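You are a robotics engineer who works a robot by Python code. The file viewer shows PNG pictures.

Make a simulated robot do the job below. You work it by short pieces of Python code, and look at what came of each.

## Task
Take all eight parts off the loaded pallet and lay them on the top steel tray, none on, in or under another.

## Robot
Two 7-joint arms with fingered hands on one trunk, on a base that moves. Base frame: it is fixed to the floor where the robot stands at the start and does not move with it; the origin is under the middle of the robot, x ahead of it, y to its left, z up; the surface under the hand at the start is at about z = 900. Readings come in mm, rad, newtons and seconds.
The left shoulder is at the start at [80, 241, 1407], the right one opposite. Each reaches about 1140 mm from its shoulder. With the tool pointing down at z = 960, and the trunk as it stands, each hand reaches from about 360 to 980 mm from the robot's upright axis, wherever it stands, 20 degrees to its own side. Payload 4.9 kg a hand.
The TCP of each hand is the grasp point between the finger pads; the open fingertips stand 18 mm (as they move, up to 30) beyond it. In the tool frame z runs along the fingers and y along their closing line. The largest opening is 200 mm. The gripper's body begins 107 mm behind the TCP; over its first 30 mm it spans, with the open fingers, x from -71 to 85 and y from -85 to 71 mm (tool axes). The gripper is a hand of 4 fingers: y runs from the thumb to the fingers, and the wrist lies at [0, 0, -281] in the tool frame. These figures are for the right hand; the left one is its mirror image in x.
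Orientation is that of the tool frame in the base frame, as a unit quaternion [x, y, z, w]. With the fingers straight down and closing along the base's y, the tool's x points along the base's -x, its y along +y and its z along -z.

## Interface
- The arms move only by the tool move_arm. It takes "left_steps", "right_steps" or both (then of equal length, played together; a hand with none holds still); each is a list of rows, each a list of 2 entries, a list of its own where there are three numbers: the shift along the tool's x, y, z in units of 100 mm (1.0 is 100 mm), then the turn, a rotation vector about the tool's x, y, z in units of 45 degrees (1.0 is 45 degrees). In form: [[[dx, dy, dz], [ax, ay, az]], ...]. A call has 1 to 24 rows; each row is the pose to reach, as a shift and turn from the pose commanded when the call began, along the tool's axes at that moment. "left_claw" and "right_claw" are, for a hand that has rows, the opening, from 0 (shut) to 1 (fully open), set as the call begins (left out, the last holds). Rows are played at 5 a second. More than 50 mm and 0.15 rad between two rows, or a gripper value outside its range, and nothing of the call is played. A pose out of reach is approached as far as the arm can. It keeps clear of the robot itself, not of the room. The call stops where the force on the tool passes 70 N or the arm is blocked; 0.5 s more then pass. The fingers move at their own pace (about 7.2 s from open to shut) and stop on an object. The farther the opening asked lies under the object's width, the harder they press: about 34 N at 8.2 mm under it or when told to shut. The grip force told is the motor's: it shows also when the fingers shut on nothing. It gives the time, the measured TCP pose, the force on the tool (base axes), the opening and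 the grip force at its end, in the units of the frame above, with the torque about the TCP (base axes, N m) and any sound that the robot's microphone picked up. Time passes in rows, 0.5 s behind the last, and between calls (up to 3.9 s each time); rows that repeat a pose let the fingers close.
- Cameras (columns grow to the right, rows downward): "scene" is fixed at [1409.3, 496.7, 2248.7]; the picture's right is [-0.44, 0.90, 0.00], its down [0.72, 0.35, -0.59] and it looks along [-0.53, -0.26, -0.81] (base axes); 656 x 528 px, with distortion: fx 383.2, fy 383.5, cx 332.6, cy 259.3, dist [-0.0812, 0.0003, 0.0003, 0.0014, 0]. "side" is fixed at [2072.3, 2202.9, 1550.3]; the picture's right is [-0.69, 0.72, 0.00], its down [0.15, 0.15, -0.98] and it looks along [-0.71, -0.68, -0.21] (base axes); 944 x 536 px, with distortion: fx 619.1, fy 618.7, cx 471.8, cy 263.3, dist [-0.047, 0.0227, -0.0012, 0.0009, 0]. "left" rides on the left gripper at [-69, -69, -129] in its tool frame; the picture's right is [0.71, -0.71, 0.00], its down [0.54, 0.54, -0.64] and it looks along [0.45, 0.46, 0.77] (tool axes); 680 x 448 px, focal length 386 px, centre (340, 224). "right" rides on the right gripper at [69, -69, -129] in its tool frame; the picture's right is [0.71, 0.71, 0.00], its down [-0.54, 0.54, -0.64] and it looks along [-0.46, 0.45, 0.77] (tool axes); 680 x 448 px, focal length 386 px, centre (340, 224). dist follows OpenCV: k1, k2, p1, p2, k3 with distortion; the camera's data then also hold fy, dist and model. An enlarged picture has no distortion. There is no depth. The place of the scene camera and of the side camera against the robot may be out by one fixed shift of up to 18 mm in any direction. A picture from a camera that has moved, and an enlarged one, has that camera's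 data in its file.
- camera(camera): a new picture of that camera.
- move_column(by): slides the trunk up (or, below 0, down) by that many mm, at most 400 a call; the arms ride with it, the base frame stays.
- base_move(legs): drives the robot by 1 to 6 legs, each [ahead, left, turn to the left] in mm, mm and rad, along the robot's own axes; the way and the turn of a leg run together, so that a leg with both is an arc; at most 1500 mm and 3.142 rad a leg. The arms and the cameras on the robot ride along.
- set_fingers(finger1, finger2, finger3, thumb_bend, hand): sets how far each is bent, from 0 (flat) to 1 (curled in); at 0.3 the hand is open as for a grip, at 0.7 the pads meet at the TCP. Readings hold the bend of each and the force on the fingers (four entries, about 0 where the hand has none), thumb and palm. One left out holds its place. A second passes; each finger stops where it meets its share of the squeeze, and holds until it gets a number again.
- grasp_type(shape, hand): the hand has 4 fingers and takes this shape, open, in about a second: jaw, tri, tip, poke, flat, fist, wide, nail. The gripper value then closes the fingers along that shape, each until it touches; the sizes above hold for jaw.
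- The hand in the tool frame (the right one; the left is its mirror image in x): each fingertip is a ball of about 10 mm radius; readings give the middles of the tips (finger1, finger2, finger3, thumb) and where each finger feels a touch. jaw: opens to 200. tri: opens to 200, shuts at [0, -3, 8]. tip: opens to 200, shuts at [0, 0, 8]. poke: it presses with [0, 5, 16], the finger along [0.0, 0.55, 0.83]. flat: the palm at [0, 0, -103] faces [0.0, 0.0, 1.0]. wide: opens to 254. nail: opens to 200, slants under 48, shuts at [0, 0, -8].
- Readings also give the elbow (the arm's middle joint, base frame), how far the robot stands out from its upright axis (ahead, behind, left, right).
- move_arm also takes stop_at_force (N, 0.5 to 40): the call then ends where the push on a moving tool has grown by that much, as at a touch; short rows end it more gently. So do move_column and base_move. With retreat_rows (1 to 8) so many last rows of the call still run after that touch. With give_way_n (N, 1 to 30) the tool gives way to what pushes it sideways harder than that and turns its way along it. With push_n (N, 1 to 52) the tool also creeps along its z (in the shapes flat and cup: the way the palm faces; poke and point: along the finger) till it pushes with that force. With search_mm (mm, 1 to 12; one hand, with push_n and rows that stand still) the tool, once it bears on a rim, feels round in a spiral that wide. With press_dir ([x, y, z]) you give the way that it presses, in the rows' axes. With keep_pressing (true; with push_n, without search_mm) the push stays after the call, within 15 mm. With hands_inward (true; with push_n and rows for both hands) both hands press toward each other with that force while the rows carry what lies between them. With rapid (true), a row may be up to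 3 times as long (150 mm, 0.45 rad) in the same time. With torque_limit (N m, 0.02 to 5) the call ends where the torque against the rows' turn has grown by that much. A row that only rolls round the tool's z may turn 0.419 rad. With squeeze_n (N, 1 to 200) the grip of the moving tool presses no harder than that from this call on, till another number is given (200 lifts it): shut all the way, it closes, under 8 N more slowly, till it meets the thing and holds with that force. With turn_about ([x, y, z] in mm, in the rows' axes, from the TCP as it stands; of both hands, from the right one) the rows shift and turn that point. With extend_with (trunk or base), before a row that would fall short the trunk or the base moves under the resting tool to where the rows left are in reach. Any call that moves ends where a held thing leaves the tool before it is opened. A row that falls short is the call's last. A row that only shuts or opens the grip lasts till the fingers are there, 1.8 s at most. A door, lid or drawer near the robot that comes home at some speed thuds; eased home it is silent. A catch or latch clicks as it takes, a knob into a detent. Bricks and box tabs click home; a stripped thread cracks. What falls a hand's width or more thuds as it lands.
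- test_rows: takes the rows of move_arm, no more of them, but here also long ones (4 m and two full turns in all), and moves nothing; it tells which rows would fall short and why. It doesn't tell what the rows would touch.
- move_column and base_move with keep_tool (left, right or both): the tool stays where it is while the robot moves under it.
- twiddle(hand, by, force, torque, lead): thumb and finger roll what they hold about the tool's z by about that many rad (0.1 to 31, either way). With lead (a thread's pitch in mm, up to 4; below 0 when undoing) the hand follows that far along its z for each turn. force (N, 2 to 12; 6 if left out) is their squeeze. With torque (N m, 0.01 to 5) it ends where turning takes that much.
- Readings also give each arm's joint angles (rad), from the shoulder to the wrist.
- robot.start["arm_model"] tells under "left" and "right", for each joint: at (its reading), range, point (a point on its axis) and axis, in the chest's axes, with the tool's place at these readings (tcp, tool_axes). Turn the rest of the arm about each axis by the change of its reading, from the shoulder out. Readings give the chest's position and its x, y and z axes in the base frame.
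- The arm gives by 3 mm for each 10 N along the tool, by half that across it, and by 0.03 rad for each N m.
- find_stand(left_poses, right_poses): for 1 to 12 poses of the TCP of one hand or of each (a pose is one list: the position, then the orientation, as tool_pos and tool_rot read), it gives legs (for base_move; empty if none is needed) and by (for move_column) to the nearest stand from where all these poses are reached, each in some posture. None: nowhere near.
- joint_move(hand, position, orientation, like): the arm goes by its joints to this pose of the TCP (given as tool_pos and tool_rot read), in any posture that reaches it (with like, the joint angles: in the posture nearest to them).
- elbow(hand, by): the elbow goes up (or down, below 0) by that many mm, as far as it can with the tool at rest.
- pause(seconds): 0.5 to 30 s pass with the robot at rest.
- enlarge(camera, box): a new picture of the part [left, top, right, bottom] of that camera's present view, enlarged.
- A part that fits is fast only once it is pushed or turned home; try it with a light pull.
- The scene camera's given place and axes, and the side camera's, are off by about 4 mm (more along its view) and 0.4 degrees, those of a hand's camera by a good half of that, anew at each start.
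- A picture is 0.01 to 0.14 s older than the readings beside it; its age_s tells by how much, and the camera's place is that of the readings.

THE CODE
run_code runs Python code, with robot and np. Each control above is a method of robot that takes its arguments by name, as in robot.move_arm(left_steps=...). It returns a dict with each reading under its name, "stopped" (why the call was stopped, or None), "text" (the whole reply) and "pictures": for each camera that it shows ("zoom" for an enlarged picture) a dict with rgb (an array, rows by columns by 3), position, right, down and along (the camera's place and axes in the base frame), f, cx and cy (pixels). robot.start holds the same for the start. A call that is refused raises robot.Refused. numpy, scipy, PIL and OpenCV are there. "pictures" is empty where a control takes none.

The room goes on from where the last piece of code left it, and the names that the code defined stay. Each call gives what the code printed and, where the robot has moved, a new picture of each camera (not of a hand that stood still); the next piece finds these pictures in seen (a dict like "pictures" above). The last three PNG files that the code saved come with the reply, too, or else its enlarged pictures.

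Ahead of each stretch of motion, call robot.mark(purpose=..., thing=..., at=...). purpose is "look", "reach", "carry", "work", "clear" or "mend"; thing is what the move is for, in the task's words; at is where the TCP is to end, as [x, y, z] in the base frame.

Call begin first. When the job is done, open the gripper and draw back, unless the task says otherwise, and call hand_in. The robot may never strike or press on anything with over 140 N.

Request:
begin()

```text
The code runs in /workdir/runs/start0.
time: 0.0
left_tool_pos: [742.0, 333.6, 1250.0]
left_tool_rot: [0.0, 1.0, -0.001, -0.001]
left_ft_force: [0.1, -0.6, -0.4]
left_wrist_torque: [0.0, 0.02, -0.04]
left_width: 199.9
left_grasp_force: 0.1
left_shape: jaw
left_bend: [0.3, 0.3, 0.3, 0.3]
left_finger forces: [0.0, 0.0, 0.0, 0.1, 0.0, 0.1]
left_fingertips: [[-110.1, 1.0, 7.8], [-0.1, 109.9, 7.9], [109.7, 0.1, 8.2], [0.0, -109.9, 8.6]]
left_joint angles: [-0.522, 1.429, 1.115, 1.553, -1.401, -2.016, 0.611]
left_elbow: [485.9, 47.4, 1365.2]
right_tool_pos: [747.6, -332.3, 1239.7]
right_tool_rot: [-0.001, 1.0, -0.001, 0.0]
right_ft_force: [-0.4, -0.2, -0.1]
right_wrist_torque: [0.0, -0.01, -0.01]
right_width: 200.0
right_grasp_force: 0.0
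right_shape: jaw
right_bend: [0.3, 0.3, 0.3, 0.3]
right_finger forces: [0.0, 0.1, 0.0, 0.0, 0.1, 0.0]
right_fingertips: [[108.9, -0.9, 7.6], [0.4, 109.3, 7.6], [-109.1, 0.2, 8.2], [0.3, -110.1, 7.7]]
right_joint angles: [0.789, 1.408, -1.11, 1.538, 1.37, -2.016, -0.906]
right_elbow: [417.4, -530.8, 1352.9]
trunk travel left (down, up): [-425.0, 415.0]
robot x, y, heading: [3.1, 1.3, 0.0]
stands out: [868.0, 300.0, 454.0, 624.0]
chest position: [8.7, -1.1, 1407.0]
chest axes: [[1.0, 0.0, -0.0056], [0.0, 1.0, 0.0014], [0.0056, -0.0014, 1.0]]
at 0 s; pictures: scene, right, left, side
```

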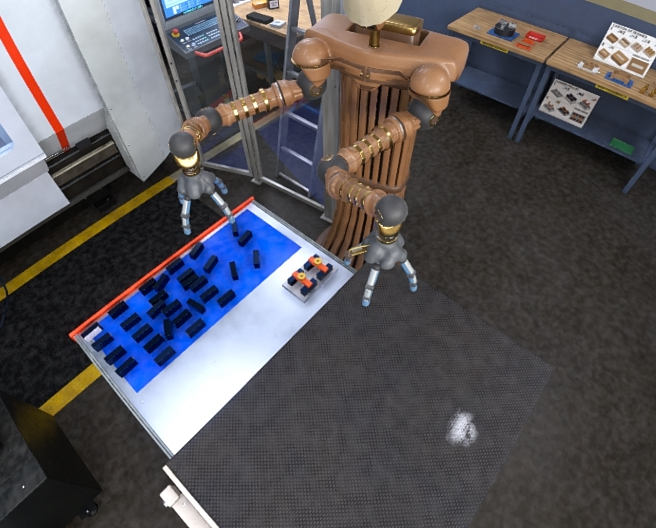

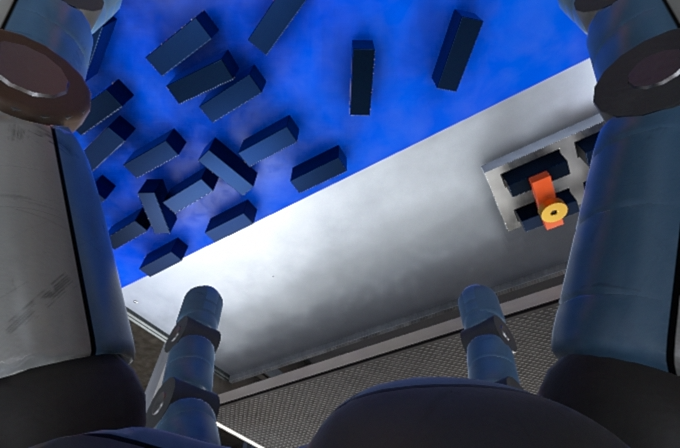

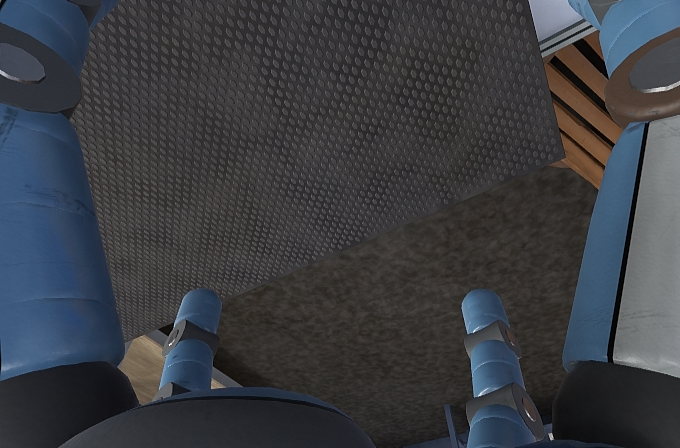

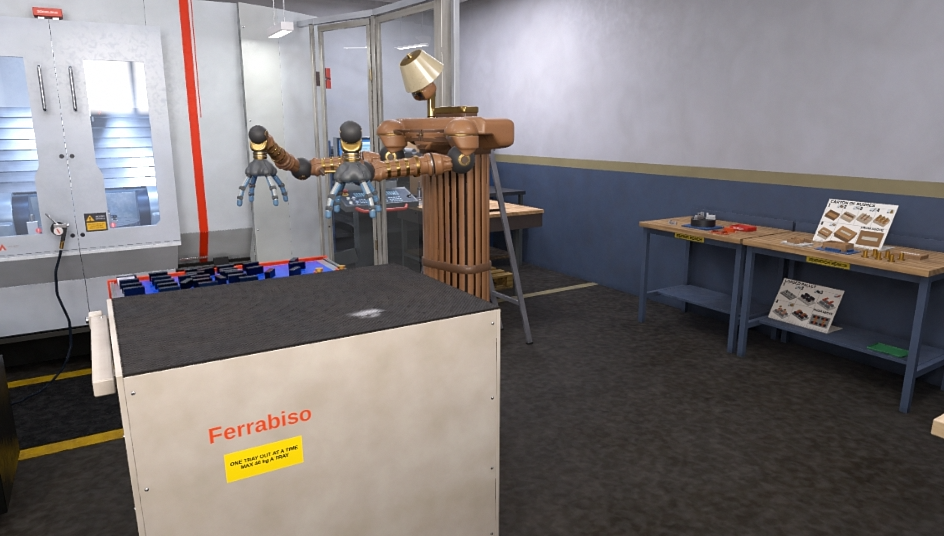

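```python
import numpy as np
from PIL import Image
print(robot.start.keys())
r=robot.enlarge(camera="scene", box=[270,235,350,315])
Image.fromarray(r['pictures']['zoom']['rgb']).save('a.png')
print({k:v for k,v in r['pictures']['zoom'].items() if k!='rgb'}, r['pictures']['zoom']['rgb'].shape)
r=robot.enlarge(camera="scene", box=[60,180,370,470])
Image.fromarray(r['pictures']['zoom']['rgb']).save('b.png')
r=robot.enlarge(camera="right", box=[470,110,620,250])
Image.fromarray(r['pictures']['zoom']['rgb']).save('c.png')
print(robot.start['arm_model'])
```

```text
dict_keys(['stopped', 'text', 'time', 'left_tool_pos', 'left_tool_rot', 'left_ft_force', 'left_wrist_torque', 'left_width', 'left_grasp_force', 'left_shape', 'left_bend', 'left_finger forces', 'left_fingertips', 'left_joint angles', 'left_elbow', 'right_tool_pos', 'right_tool_rot', 'right_ft_force', 'right_wrist_torque', 'right_width', 'right_grasp_force', 'right_shape', 'right_bend', 'right_finger forces', 'right_fingertips', 'right_joint angles', 'right_elbow', 'trunk travel left (down, up)', 'robot x, y, heading', 'stands out', 'chest position', 'chest axes', 'pictures', 'arm_model'])
{'position': array([1409.3,  496.7, 2248.7]), 'right': array([-0.4393,  0.8984,  0.    ]), 'down': array([ 0.7235,  0.3538, -0.5927]), 'along': array([-0.5325, -0.2604, -0.8054]), 'f': 2520.3, 'cx': 477.4, 'cy': 159.8, 'age_s': 0.099} (527, 656, 3)
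{'left': {'at': [-0.5215, 1.42942, 1.11596, 1.55317, -1.4008, -2.01568, 0.61156], 'range': [[-1.8675, 1.8675], [-1.15192, 2.16421], [-2.56563, 2.56563], [0.03491, 2.56563], [-2.86234, 2.86234], [-2.00713, 2.00713], [-3.00197, 3.00197]], 'point': [[71.5, 243.1, 110.5], [72.1, 243.0, 0.2], [187.4, 176.8, -17.9], [477.0, 53.3, -42.2], [580.1, 130.0, 9.2], [724.3, 337.7, 131.1], [725.0, 337.6, 61.1]], 'axis': [[-0.0056, 0.0014, 1.0], [-0.4982, -0.867, -0.0016], [-0.8592, 0.4935, 0.1353], [-0.1142, -0.4426, 0.8894], [-0.5139, -0.7399, -0.4342], [0.8187, -0.5742, 0.0096], [-0.0102, 0.002, 0.9999]], 'slides': [False, False, False, False, False, False, False], 'tcp': [727.2, 337.2, -149.6], 'tool_axes': [[-0.9999, 0.0, -0.0102], [0.0, 1.0, -0.002], [0.0102, -0.002, -0.9999]]}, 'right': {'at': [0.78819, 1.40866, -1.11003, 1.53746, 1.37008, -2.01603, -0.90635], 'range': [[-1.8675, 1.8675], [-1.15192, 2.16421], [-2.56563, 2.56563], [0.03491, 2.56563], [-2.86234, 2.86234], [-2.00713, 2.00713], [-3.00197, 3.00197]], 'point': [[71.5, -238.8, 111.2], [72.1, -238.9, 0.9], [165.6, -332.8, -20.1], [412.0, -527.9, -50.8], [533.1, -484.0, -0.2], [731.3, -327.4, 122.3], [732.0, -327.6, 52.3]], 'axis': [[0.0056, -0.0014, -1.0], [-0.7091, -0.7051, -0.003], [0.6968, -0.7, -0.1565], [-0.2183, -0.4148, 0.8833], [0.7061, 0.5577, 0.4364], [0.6166, -0.7872, 0.0084], [0.0102, -0.0027, -0.9999]], 'slides': [False, False, False, False, False, False, False], 'tcp': [734.2, -328.2, -158.4], 'tool_axes': [[-0.9999, -0.0001, -0.0102], [-0.0001, 1.0, -0.0027], [0.0102, -0.0027, -0.9999]]}}
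at 0 s; pictures: a.png, b.png, c.png
```

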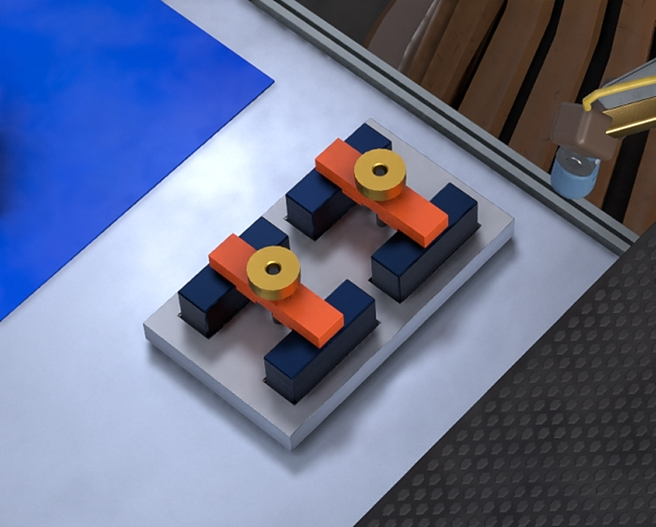

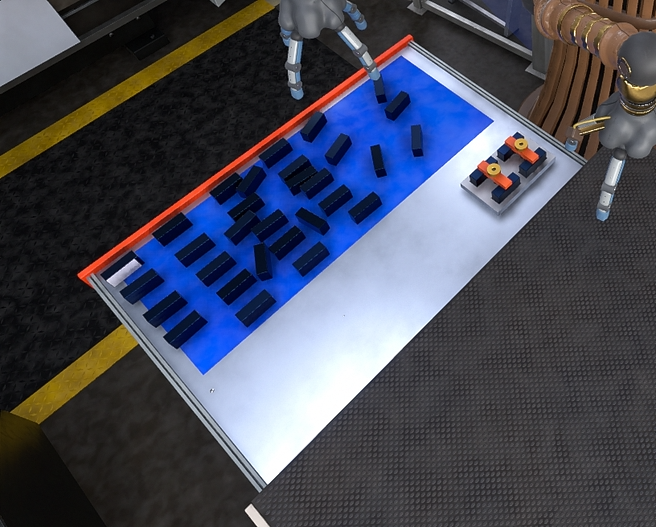

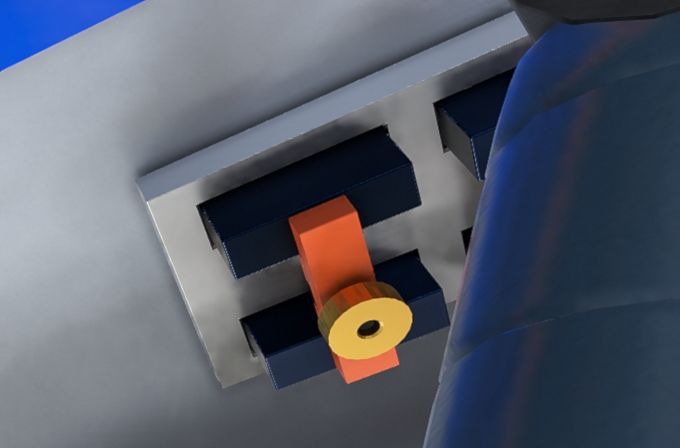

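```python
def zoom(cam, box, name=None):
    r=robot.enlarge(camera=cam, box=box)
    p=r['pictures']['zoom']
    if name: Image.fromarray(p['rgb']).save(name)
    return p
zoom('side',[755,265,865,340],'a.png')
zoom('side',[95,235,365,340],'b.png')
zoom('side',[0,230,520,536],'c.png')
```

```text
at 0 s; pictures: a.png, b.png, c.png
```

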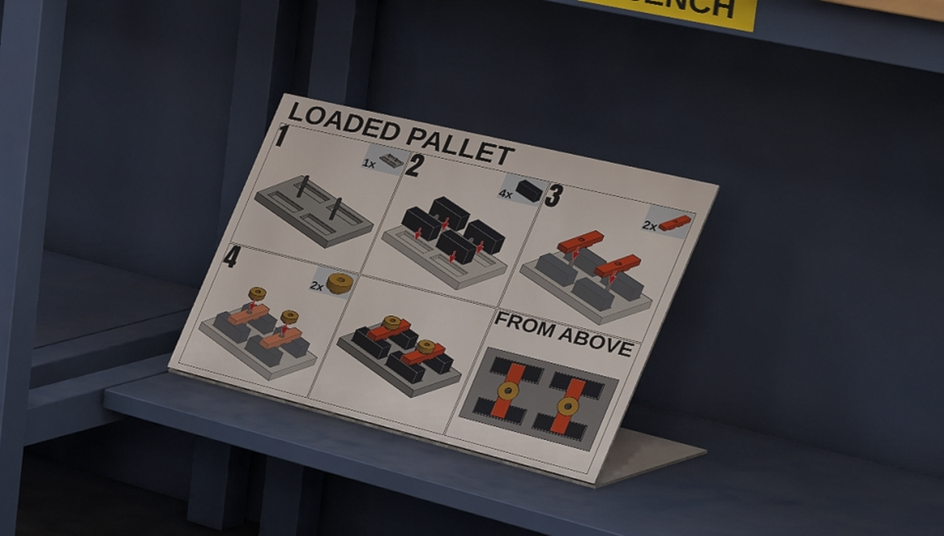

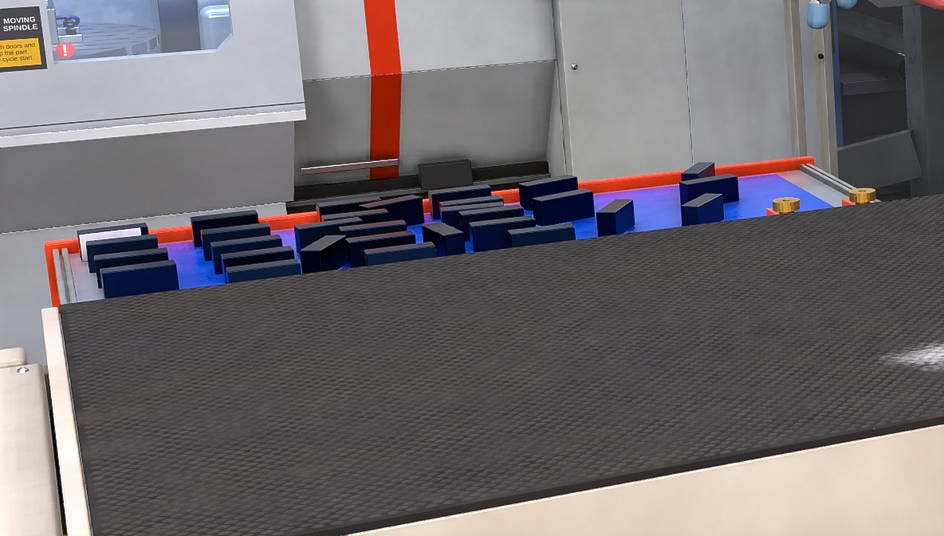

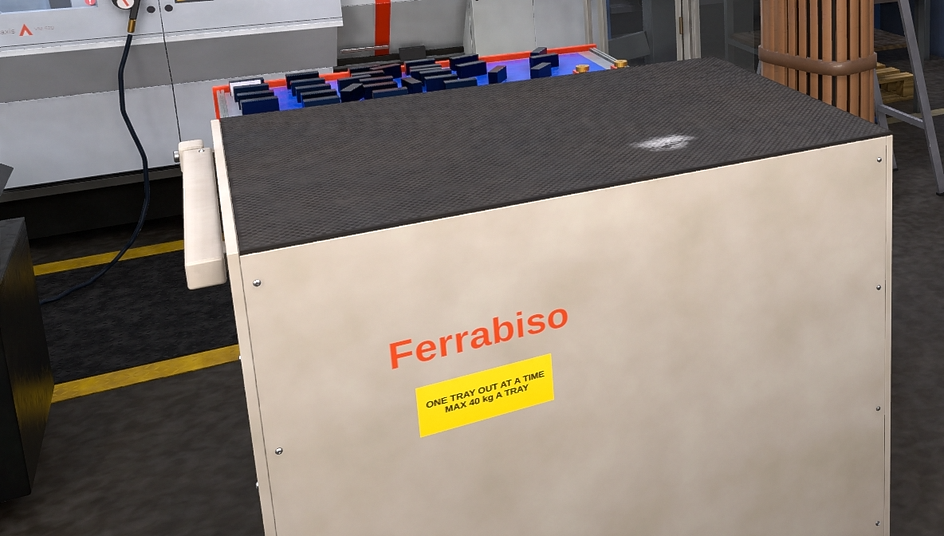

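```python
zoom('side',[772,275,812,315],'a.png')
zoom('side',[800,280,842,322],'b.png')
ZS=zoom('scene',[280,250,336,305],'c.png')
for k,p in robot.start['pictures'].items():
    print(k,{a:b for a,b in p.items() if a!='rgb'})
print({a:b for a,b in ZS.items() if a!='rgb'})
```

```text
scene {'position': array([1409.3,  496.7, 2248.7]), 'right': array([-0.4393,  0.8984,  0.    ]), 'down': array([ 0.7235,  0.3538, -0.5927]), 'along': array([-0.5325, -0.2604, -0.8054]), 'f': 383.2, 'cx': 332.6, 'cy': 259.3, 'fy': 383.5, 'dist': array([-0.0812,  0.0003,  0.0003,  0.0014,  0.    ]), 'model': 'radial', 'age_s': 0.099}
right {'position': array([ 679.8, -401.1, 1368.1]), 'right': array([-0.7071,  0.7072,  0.0012]), 'down': array([0.5423, 0.541 , 0.6428]), 'along': array([ 0.4539,  0.4552, -0.766 ]), 'f': 386.3, 'cx': 340.0, 'cy': 224.0, 'age_s': 0.105}
left {'position': array([ 810.5,  265.1, 1379.9]), 'right': array([-7.060e-01, -7.082e-01,  1.000e-04]), 'down': array([-0.5416,  0.5401,  0.6441]), 'along': array([-0.4562,  0.4548, -0.7649]), 'f': 386.3, 'cx': 340.0, 'cy': 224.0, 'age_s': 0.093}
side {'position': array([2072.3, 2202.9, 1550.3]), 'right': array([-0.6917,  0.7222,  0.    ]), 'down': array([ 0.1547,  0.1482, -0.9768]), 'along': array([-0.7054, -0.6757, -0.2142]), 'f': 619.1, 'cx': 471.8, 'cy': 263.3, 'fy': 618.7, 'dist': array([-0.047 ,  0.0227, -0.0012,  0.0009,  0.    ]), 'model': 'radial', 'age_s': 0.112}
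{'position': array([1409.3,  496.7, 2248.7]), 'right': array([-0.4393,  0.8984,  0.    ]), 'down': array([ 0.7235,  0.3538, -0.5927]), 'along': array([-0.5325, -0.2604, -0.8054]), 'f': 3667.0, 'cx': 564.3, 'cy': 89.3, 'age_s': 0.099}
at 0 s; pictures: a.png, b.png, c.png
```

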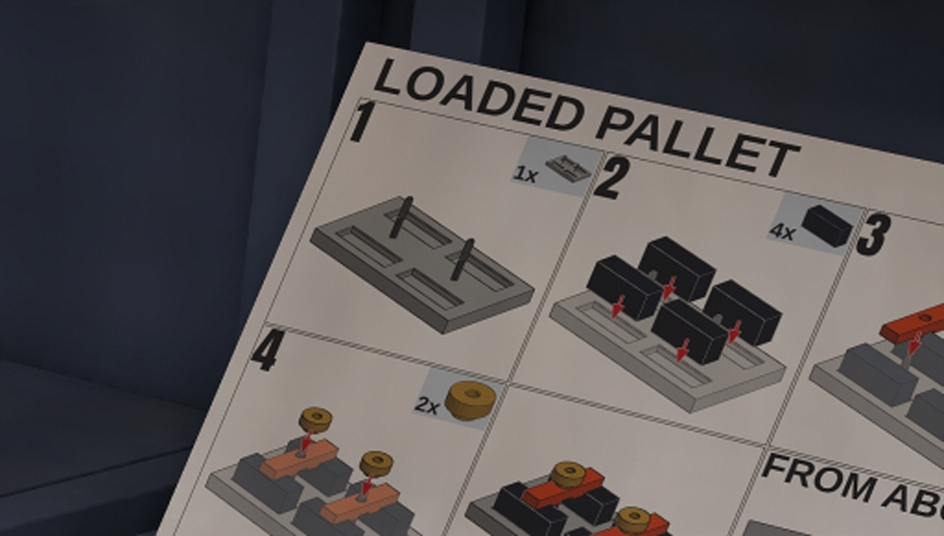

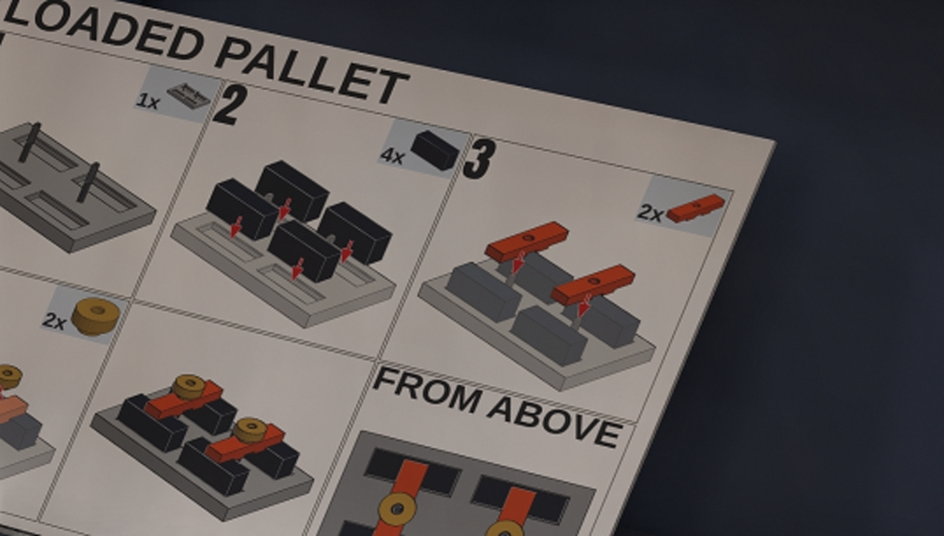

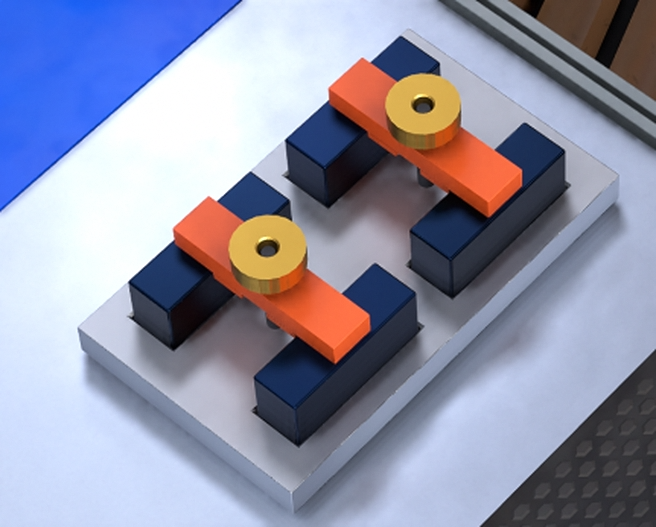

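```python
import cv2
from scipy.spatial.transform import Rotation as Rot
def ray(p,u,v):
    if 'dist' in p and p.get('dist') is not None:
        K=np.array([[p['f'],0,p['cx']],[0,p.get('fy',p['f']),p['cy']],[0,0,1]])
        x,y=cv2.undistortPoints(np.array([[[u,v]]],float),K,np.array(p['dist']))[0,0]
    else:
        x=(u-p['cx'])/p['f'];y=(v-p['cy'])/p['f']
    d=np.array(p['along'])+x*np.array(p['right'])+y*np.array(p['down'])
    return np.array(p['position'],float),d/np.linalg.norm(d)
def onz(p,u,v,z):
    o,d=ray(p,u,v); return o+d*(z-o[2])/d[2]
def tri(obs):
    A=np.zeros((3,3));b=np.zeros(3);R=[]
    for p,u,v in obs:
        o,d=ray(p,u,v);M=np.eye(3)-np.outer(d,d);A+=M;b+=M@o;R.append((o,M))
    X=np.linalg.solve(A,b)
    return X,[float(np.linalg.norm(M@(X-o))) for o,M in R]
def proj(p,X):
    X=np.atleast_2d(X)-np.array(p['position'])
    z=X@np.array(p['along']);x=X@np.array(p['right'])/z;y=X@np.array(p['down'])/z
    if 'dist' in p and p.get('dist') is not None:
        k1,k2,p1,p2,k3=p['dist'];r2=x*x+y*y;s=1+k1*r2+k2*r2*r2+k3*r2**3
        x,y=x*s+2*p1*x*y+p2*(r2+2*x*x),y*s+p1*(r2+2*y*y)+2*p2*x*y
    return np.stack([p['cx']+p['f']*x,p['cy']+p.get('fy',p['f'])*y],1)
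np.set_printoptions(precision=1,suppress=True)
ZR=zoom('right',[475,130,595,240],'a.png')
ZD=zoom('side',[305,255,355,283],'b.png')
ZR2=zoom('right',[520,180,580,235],'c.png')
```

```text
at 0 s; pictures: a.png, b.png, c.png
```

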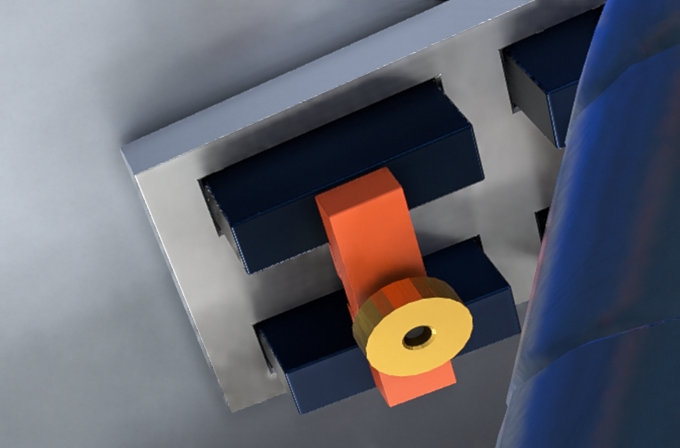

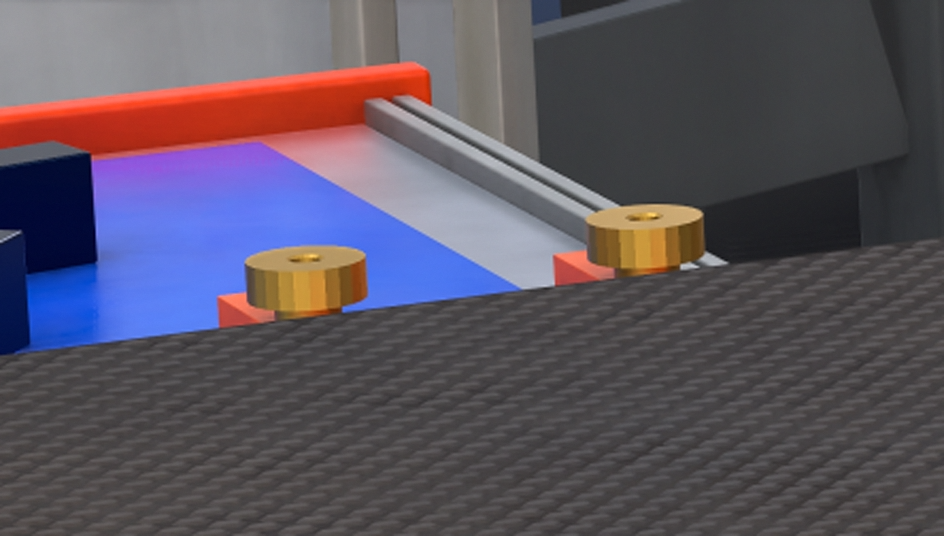

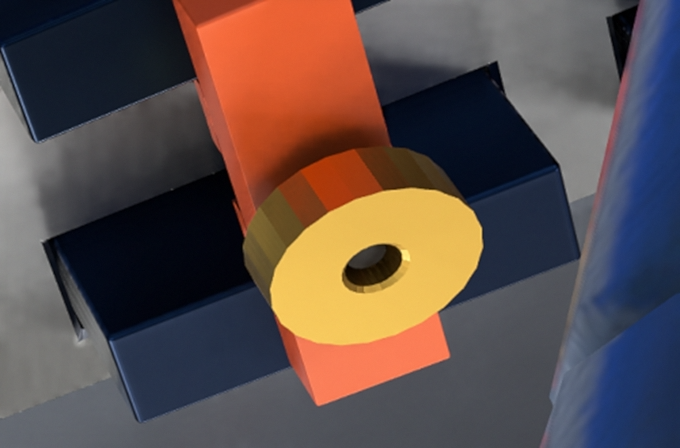

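```python
print('nutA', tri([(ZS,267,248),(ZR,418,336)]), tri([(ZS,267,248),(ZD,305,258)]), tri([(ZR,418,336),(ZD,305,258)]))
print('nutB', tri([(ZS,423,104),(ZD,645,216)]))
# plate top corner (+x,-y)
print('plate c1 top', tri([(ZS,79,327),(ZR,134,175)]))
print('plate c1 bot', tri([(ZS,81,350),(ZR,122,149)]))
print('plate c2 top', tri([(ZS,293,488),(ZR,231,412)]))
print('blk A-y top corners', tri([(ZS,129,282),(ZR,230,224)]), tri([(ZS,168,311),(ZR,248,273)]), tri([(ZS,251,172),(ZR,472,124)]), tri([(ZS,290,200),(ZR,484,178)]))
print('blk A+y top corners', tri([(ZS,254,376),(ZR,286,373)]), tri([(ZS,296,407),(ZR,301,414)]), tri([(ZS,376,263),(ZR,511,286)]), tri([(ZS,417,293),(ZR,520,333)]))
print('clamp A top corners', tri([(ZS,174,229),(ZR,329,217)]), tri([(ZS,209,196),(ZR,402,187)]), tri([(ZS,335,348),(ZR,391,406)]), tri([(ZS,370,315),(ZR,456,382)]))
```

```text
nutA (array([700.8,  11.1, 980.4]), [1.9122970195163922, 1.9122970195162627]) (array([700.6,  10.5, 979.6]), [2.240255635359225, 2.2402556353591114]) (array([702.8,  10.5, 979.3]), [0.3556000729900516, 0.3556000729901864])
nutB (array([606.8,  34.8, 980.2]), [2.432863522059531, 2.4328635220595873])
plate c1 top (array([740.1, -62.7, 925.2]), [1.3169409951955204, 1.3169409951957947])
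plate c1 bot (array([740.5, -62.6, 908.6]), [0.35454117575215655, 0.3545411757520907])
plate c2 top (array([769.9,  56.6, 923.7]), [2.390291782113324, 2.3902917821136627])
blk A-y top corners (array([724.6, -44.3, 950.9]), [1.499672773210181, 1.499672773210119]) (array([730.1, -22.4, 950.8]), [1.6865647527704895, 1.6865647527702343]) (array([653.2, -25.3, 951.4]), [2.1506796408840074, 2.1506796408839595]) (array([658.8,  -3.3, 951.1]), [2.4108953129295116, 2.4108953129295867])
blk A+y top corners (array([742.4,  25.7, 950.7]), [1.6708640090668159, 1.6708640090666844]) (array([747.8,  48.1, 949.7]), [2.0326521917747056, 2.0326521917746936]) (array([670.9,  44.8, 950.4]), [2.355658053404965, 2.3556580534050684]) (array([676.9,  67.2, 949.9]), [2.722645333364702, 2.7226453333650245])
clamp A top corners (array([700. , -35.5, 963.5]), [1.827707357618544, 1.827707357618579]) (array([679. , -30.3, 963.9]), [1.8663833738584552, 1.8663833738586804]) (array([722.1,  53.3, 962.1]), [2.1253558423238643, 2.125355842323612]) (array([701.5,  58.8, 962.1]), [2.241778684249264, 2.241778684249282])
at 0 s; pictures: none, as the robot has not moved
```

```python
S=robot.start['pictures']['scene'];D=robot.start['pictures']['side'];R0=robot.start['pictures']['right'];L0=robot.start['pictures']['left']
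print('cab corner', tri([(S,552,368),(D,500,309)]), tri([(S,552,368),(D,500,309)]))
Z1=zoom('scene',[225,185,385,315],'a.png')
Z2=zoom('left',[480,0,640,180],'b.png')
Z3=zoom('right',[100,0,600,440],'c.png')
```

```text
cab corner (array([665.5, 977.3, 994.6]), [0.4227668343305168, 0.4227668343305708]) (array([665.5, 977.3, 994.6]), [0.4227668343305168, 0.4227668343305708])
at 0 s; pictures: a.png, b.png, c.png
```

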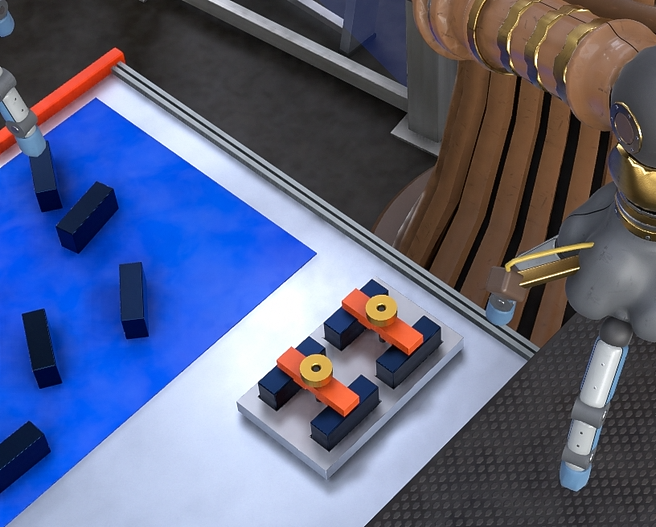

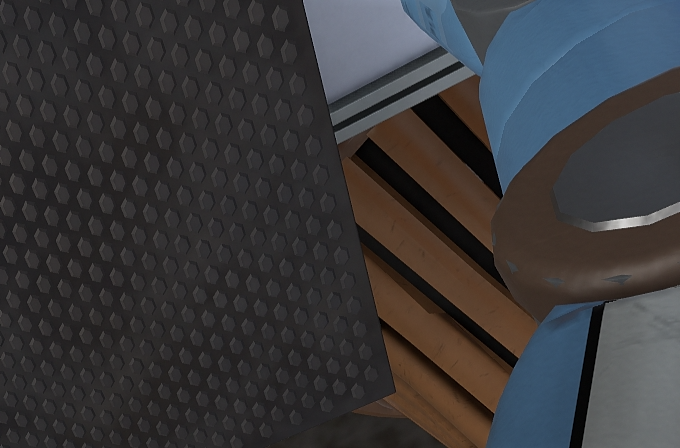

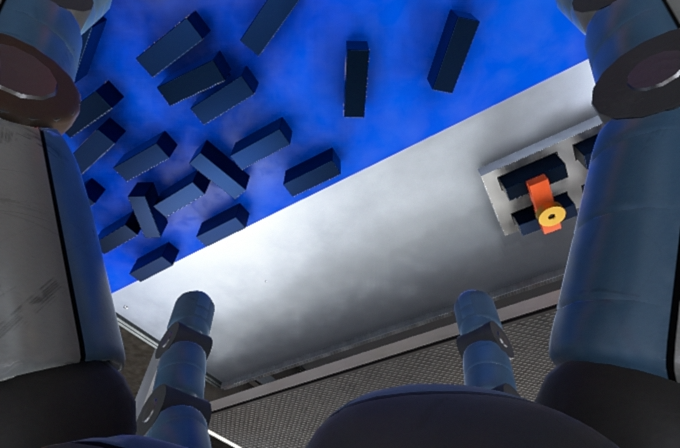

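```python
print('cab edge', onz(Z1,365,526,993), onz(Z1,572,315,993), onz(S,167,462,993))
print('blue corner', onz(Z1,316,253,905), onz(S,137,392,905), onz(Z1,96,98,905))
print('rail', onz(Z1,115,66,925), onz(Z1,530,357,925))
def topdown(p,z,x0,x1,y0,y1,s=1.0,grid=50):
    xs=np.arange(x1,x0,-1/s);ys=np.arange(y1,y0,-1/s)
    X,Y=np.meshgrid(xs,ys,indexing='ij')
    uv=proj(p,np.stack([X.ravel(),Y.ravel(),np.full(X.size,z)],1)).reshape(X.shape+(2,)).astype(np.float32)
    im=cv2.remap(np.ascontiguousarray(p['rgb']),uv[...,0],uv[...,1],cv2.INTER_LINEAR)
    if grid:
      ov=im.copy()
      for x in range(int(np.ceil(x0/grid))*grid,int(x1),grid):
        r=int(round((x1-x)*s));cv2.line(ov,(0,r),(im.shape[1],r),(0,255,0),1);cv2.putText(im,str(x),(2,r-2),0,0.4,(255,0,0),1)
      for y in range(int(np.ceil(y0/grid))*grid,int(y1),grid):
        c=int(round((y1-y)*s));cv2.line(ov,(c,0),(c,im.shape[0]),(0,255,0),1);cv2.putText(im,str(y),(c+2,12),0,0.4,(255,0,0),1)
      im=cv2.addWeighted(im,0.7,ov,0.3,0)
    return im
ZB=zoom('scene',[60,180,370,470])
Image.fromarray(topdown(ZB,905,400,1500,-650,300,0.9,100)).save('a.png')
Image.fromarray(topdown(R0,905,400,1500,-650,300,0.9,100)).save('b.png')
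zoom('side',[220,110,400,230],'c.png')
```

```text
cab edge [838.4 140.4 993. ] [536.3 216.7 993. ] [1481.5  -25.8  993. ]
blue corner [521.7 -91.4 905. ] [1355.4 -307.5  905. ] [ 430.3 -442.5  905. ]
rail [ 390.4 -437.6  925. ] [557.7 183.5 925. ]
at 0 s; pictures: a.png, b.png, c.png
```

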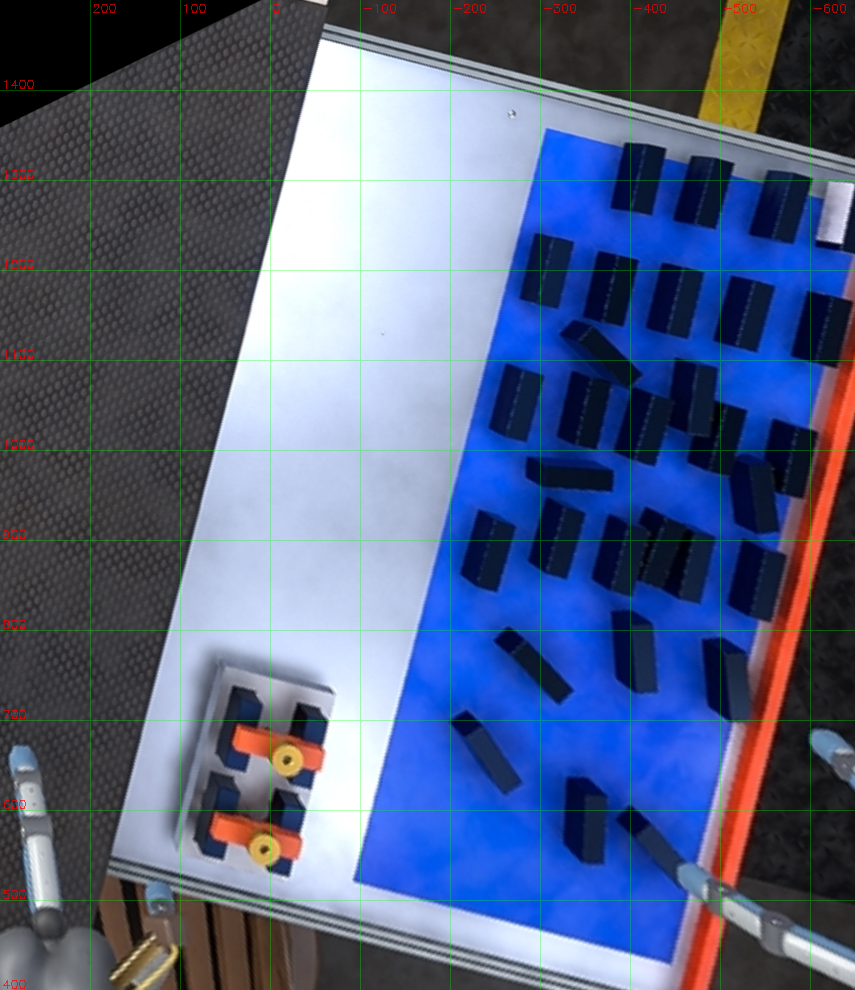

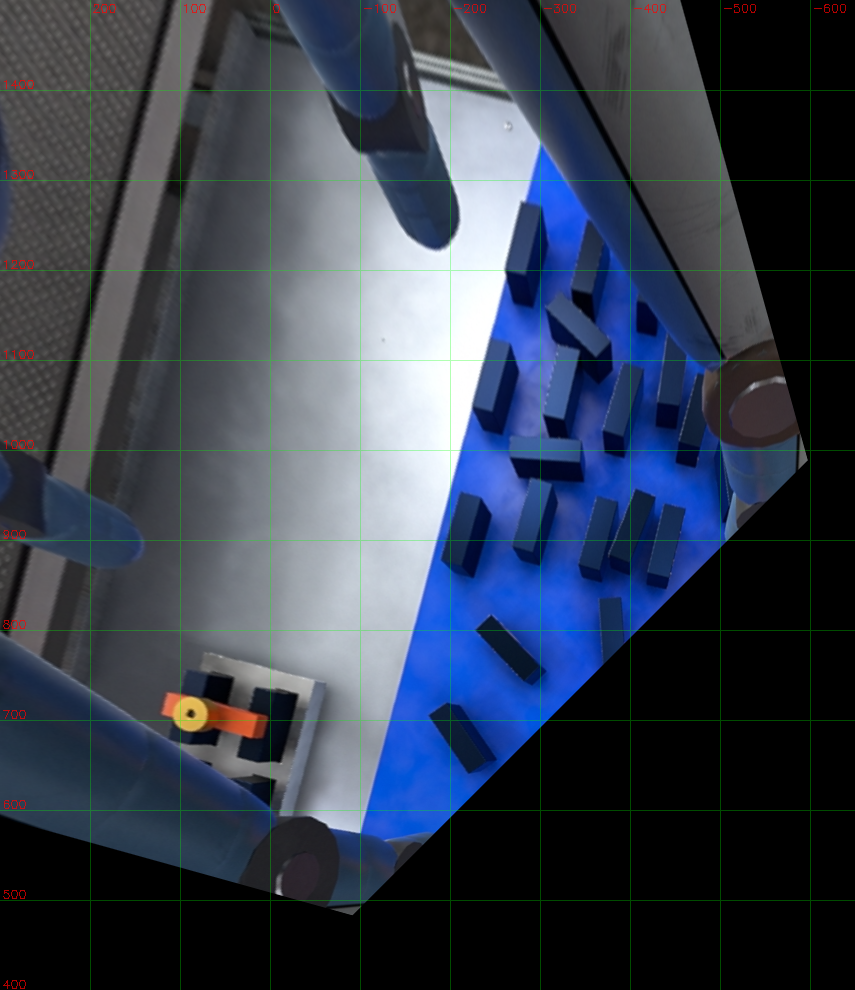

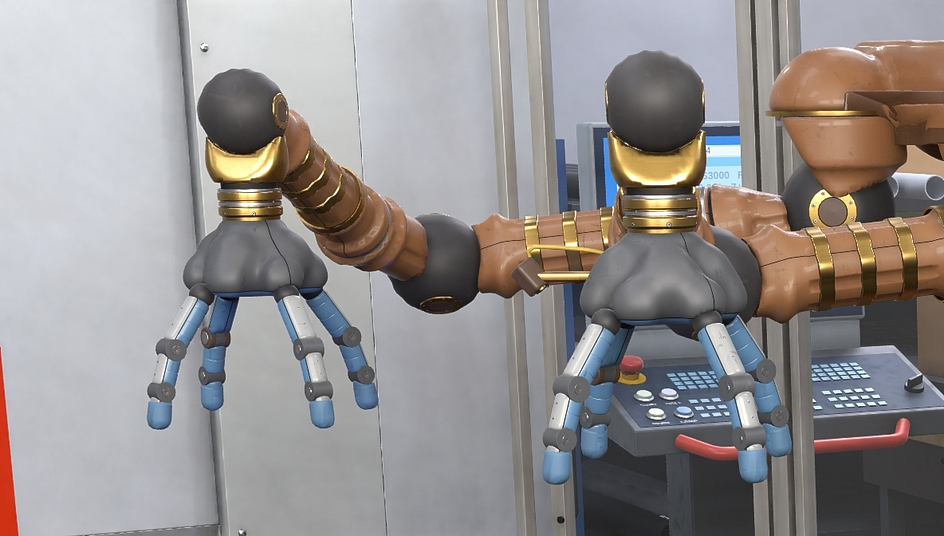

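```python
ST=dict(robot.start)
def Ryaw(deg): return Rot.from_euler('z',deg,degrees=True)*Rot.from_quat([0,1,0,0])
def cur(h='right'): return np.array(ST[h+'_tool_pos'],float), Rot.from_quat(ST[h+'_tool_rot'])
def rows_for(poses,h='right'):
    p0,R0_=cur(h);out=[]
    for p,R in poses:
        d=R0_.inv().apply(np.array(p,float)-p0)/100
        a=(R0_.inv()*R).as_rotvec()/(np.pi/4)
        out.append([[float(x) for x in d],[float(x) for x in a]])
    return out
PY=-14.5;PC=np.array([654,23.])
def UV(u,v,z):
    c,s=np.cos(np.radians(PY)),np.sin(np.radians(PY))
    return np.array([PC[0]+u*c-v*s,PC[1]+u*s+v*c,z])
def toUV(X):
    c,s=np.cos(np.radians(PY)),np.sin(np.radians(PY));d=np.array(X[:2])-PC
    return np.array([d[0]*c+d[1]*s,-d[0]*s+d[1]*c,X[2]])
for h in ['right','left']:
    poses=[(UV(48,0,1050),Ryaw(-14.5)),(UV(48,0,980),Ryaw(-14.5)),(UV(270,-100,920),Ryaw(-14.5)),(UV(-48,0,1030),Ryaw(-14.5)),(UV(-48,0,980),Ryaw(-14.5)),(UV(-48,0,1030),Ryaw(75.5)),(UV(-48,0,960),Ryaw(75.5)),(UV(-48,36,1020),Ryaw(-14.5)),(UV(-48,36,945),Ryaw(-14.5)),(UV(185,50,935),Ryaw(-14.5)),(UV(230,50,935),Ryaw(-14.5)),(UV(280,0,935),Ryaw(-14.5))]
    r=robot.test_rows(**{h+'_steps':rows_for(poses,h)})
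    print(h,r['text'])
ZE=zoom('right',[380,270,570,380],'a.png')
```

```text
right right hand would fall short: row 11, 12 (row 11: the arm is stretched; short by 5.0 mm and 0.0 rad; no clear posture reaches the last pose from here; it does with the base 100.0 mm ahead and 0.0 to the left; it does with the tool turned by [0.262, -0.454, 0.0] rad about the base axes; with extend_with the robot looks for a place from which the rows are in reach)
right fingertips at the last pose, as now bent (base frame): [[819.0, -18.0, 928.0], [952.0, 60.0, 928.0], [1030.0, -73.0, 928.0], [897.0, -152.0, 928.0]]
left left hand would fall short: row 3, 4, 12 (row 3: the arm is stretched; short by 52.0 mm and 0.0 rad; no clear posture reaches the last pose from here; it does with the base 100.0 mm ahead and 0.0 to the left and the trunk moved by -150.0; it does with the tool turned by [-0.14, -0.506, 0.0] rad about the base axes; with extend_with the robot looks for a place from which the rows are in reach)
left fingertips at the last pose, as now bent (base frame): [[1030.0, -73.0, 927.0], [951.0, 61.0, 927.0], [817.0, -18.0, 927.0], [896.0, -152.0, 927.0]]
at 0 s; pictures: scene, side, a.png
```

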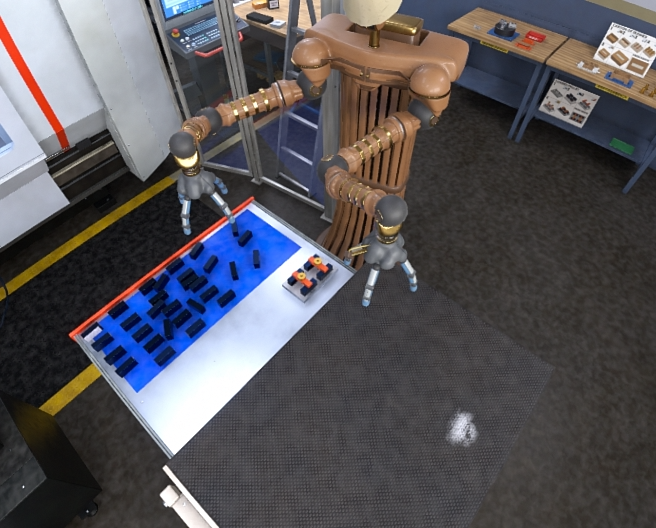

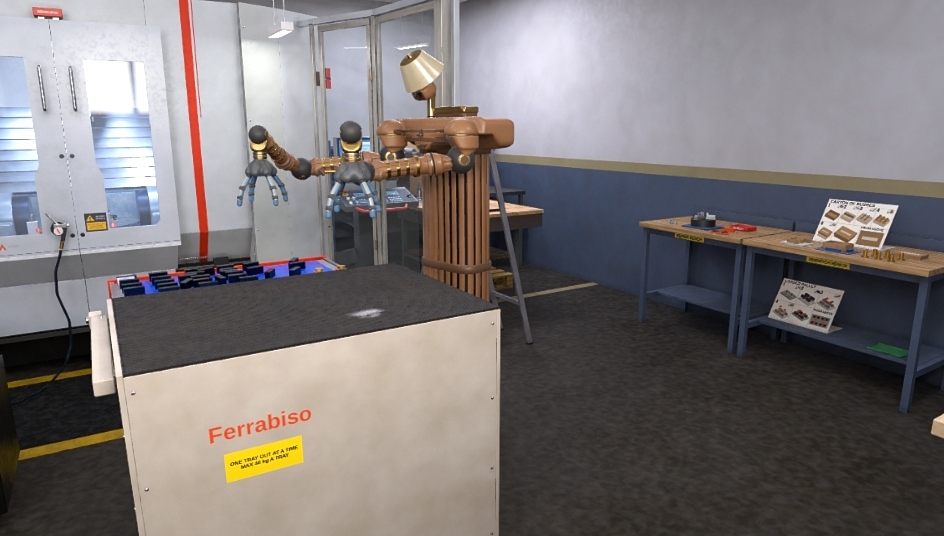

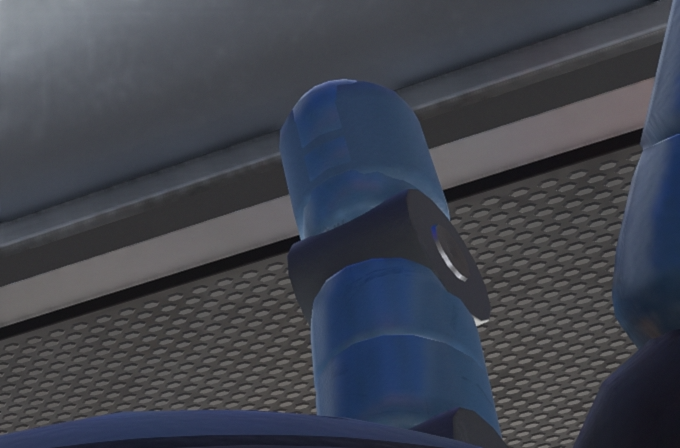

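```python
for z in (985,993):
    print(z,toUV(onz(ZE,0,338,z)),toUV(onz(ZE,640,143,z)),toUV(onz(Z1,365,526,z)),toUV(onz(Z2,330,115,z)))
def upd(r,show=True):
    for k,v in r.items():
        if k!='pictures': ST[k]=v
    if show:
        p,R=cur()
        e=(R*Rot.from_quat([0,1,0,0]).inv()).as_euler('zyx',degrees=True)
        print('t',r.get('time'),'stop',r.get('stopped'),'| pos',p,'uv',toUV(p),'ypr',e,'| F',r.get('right_ft_force'),'T',r.get('right_wrist_torque'),'| w',r.get('right_width'),'g',r.get('right_grasp_force'),'ff',r.get('right_finger forces'))
    return r
from scipy.spatial.transform import Slerp
from scipy.special import comb
def bez(P,t):
    P=np.array(P,float);n=len(P)-1
    return sum(comb(n,i)*((1-t)**(n-i)*t**i)[:,None]*P[i] for i in range(n+1))
def curve(ctrl,R1=None,n=None,vmax=40,rot_span=(0,1)):
    p0,R0_=cur()
    if R1 is None: R1=R0_
    t=np.linspace(0,1,400);C=bez([p0]+list(ctrl),t)
    s=np.r_[0,np.cumsum(np.linalg.norm(np.diff(C,axis=0),axis=1))];L=s[-1]
    ang=(R0_.inv()*R1).magnitude()
    def make(n):
        k=np.arange(1,n+1)/n; e=0.5-0.5*np.cos(np.pi*k); e=0.8*e+0.2*k
        P=np.stack([np.interp(e*L,s,C[:,i]) for i in range(3)],1)
        w=np.clip((k-rot_span[0])/(rot_span[1]-rot_span[0]),0,1); w=0.5*w+0.5*(0.5-0.5*np.cos(np.pi*w))
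        sl=Slerp([0,1],Rot.concatenate([R0_,R1]))
        return P,w,[(P[i],sl(w[i])) for i in range(n)]
    if n is None:
        for n in range(2,25):
            P,w,ps=make(n)
            if np.linalg.norm(np.diff(np.vstack([p0,P]),axis=0),axis=1).max()<=vmax and (np.diff(np.r_[0,w]).max()*ang)<=0.145: break
    return make(n)[2]
def go(poses,**kw):
    return upd(robot.move_arm(right_steps=rows_for(poses),**kw))
NA=np.array([701.,11,978])
robot.mark(purpose="reach",thing="far knurled nut on the loaded pallet",at=[701,11,982])
r=upd(robot.grasp_type(shape='tip',hand='right'))
print(r['right_fingertips'],r['right_bend'])
tgt=NA+[0,0,65]
r=go(curve([[715,-60,1200],tgt+[0,0,80],tgt],Ryaw(-14.5),n=20),right_claw=0.26)
print(r['text'])
```

```text
985 [391.5 182.2 985. ] [ 80.7 184.6 985. ] [146.2 156.7 985. ] [-100.1  163.   985. ]
993 [386.1 169.9 993. ] [ 81.8 172.3 993. ] [149.1 159.8 993. ] [-96.2 165.2 993. ]
t 0.9 stop None | pos [ 747.3 -332.3 1239.5] uv [ 179.3 -320.6 1239.5] ypr [ 0.1  0.  -0. ] | F [1.0, 0.3, -0.7] T [0.02, 0.02, 0.01] | w 200.0 g 0.1 ff [0.0, 0.0, 0.0, 0.0, 0.0, 0.1]
[[142.5, 0.1, -8.9], [0.4, 109.3, 7.6], [-141.8, -0.1, -9.6], [0.3, -110.1, 7.7]] [0.0, 0.3, 0.0, 0.3]
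t 6.0 stop None | pos [ 701.    11.2 1044.5] uv [  48.5    0.3 1044.5] ypr [-14.6   0.1   0. ] | F [0.4, -0.4, 0.2] T [0.0, 0.0, -0.02] | w 52.2 g 0.1 ff [0.0, 0.1, 0.0, 0.0, 0.0, 0.0]
time: 6.0
left_tool_pos: [742.0, 333.6, 1249.0]
left_tool_rot: [0.0, 1.0, 0.0, -0.001]
left_ft_force: [0.3, -0.4, -0.3]
left_wrist_torque: [0.0, -0.02, -0.03]
left_width: 199.9
left_grasp_force: 0.1
left_shape: jaw
left_bend: [0.3, 0.3, 0.3, 0.3]
left_finger forces: [0.1, 0.0, 0.0, 0.0, 0.1, 0.0]
left_fingertips: [[-110.1, 1.0, 7.8], [-0.1, 109.9, 7.9], [109.7, 0.1, 8.2], [0.0, -109.9, 8.6]]
left_joint angles: [-0.522, 1.429, 1.115, 1.553, -1.401, -2.016, 0.613]
left_elbow: [482.5, 52.3, 1363.2]
right_tool_pos: [701.0, 11.2, 1044.5]
right_tool_rot: [0.127, 0.992, 0.0, -0.001]
right_ft_force: [0.4, -0.4, 0.2]
right_wrist_torque: [0.0, 0.0, -0.02]
right_width: 52.2
right_grasp_force: 0.1
right_shape: tip
right_bend: [0.0, 0.6, 0.0, 0.59]
right_finger forces: [0.0, 0.1, 0.0, 0.0, 0.0, 0.0]
right_fingertips: [[146.2, 0.7, -12.9], [0.3, 35.0, 7.5], [-145.8, 0.4, -13.3], [-0.8, -36.1, 8.1]]
right_joint angles: [0.361, 1.419, -1.578, 1.566, 1.415, -1.56, -0.108]
right_elbow: [508.7, -357.5, 1336.2]
right joints allow a turn about the tool's z of: [3.316, -2.793]
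trunk travel left (down, up): [-425.0, 415.0]
robot x, y, heading: [3.1, 1.3, 0.0]
stands out: [862.0, 300.0, 455.0, 432.0]
chest position: [8.4, -0.9, 1406.8]
chest axes: [[1.0, 0.0, -0.0058], [0.0, 1.0, 0.0002], [0.0058, -0.0002, 1.0]]
at 6 s; pictures: scene, right, side
```

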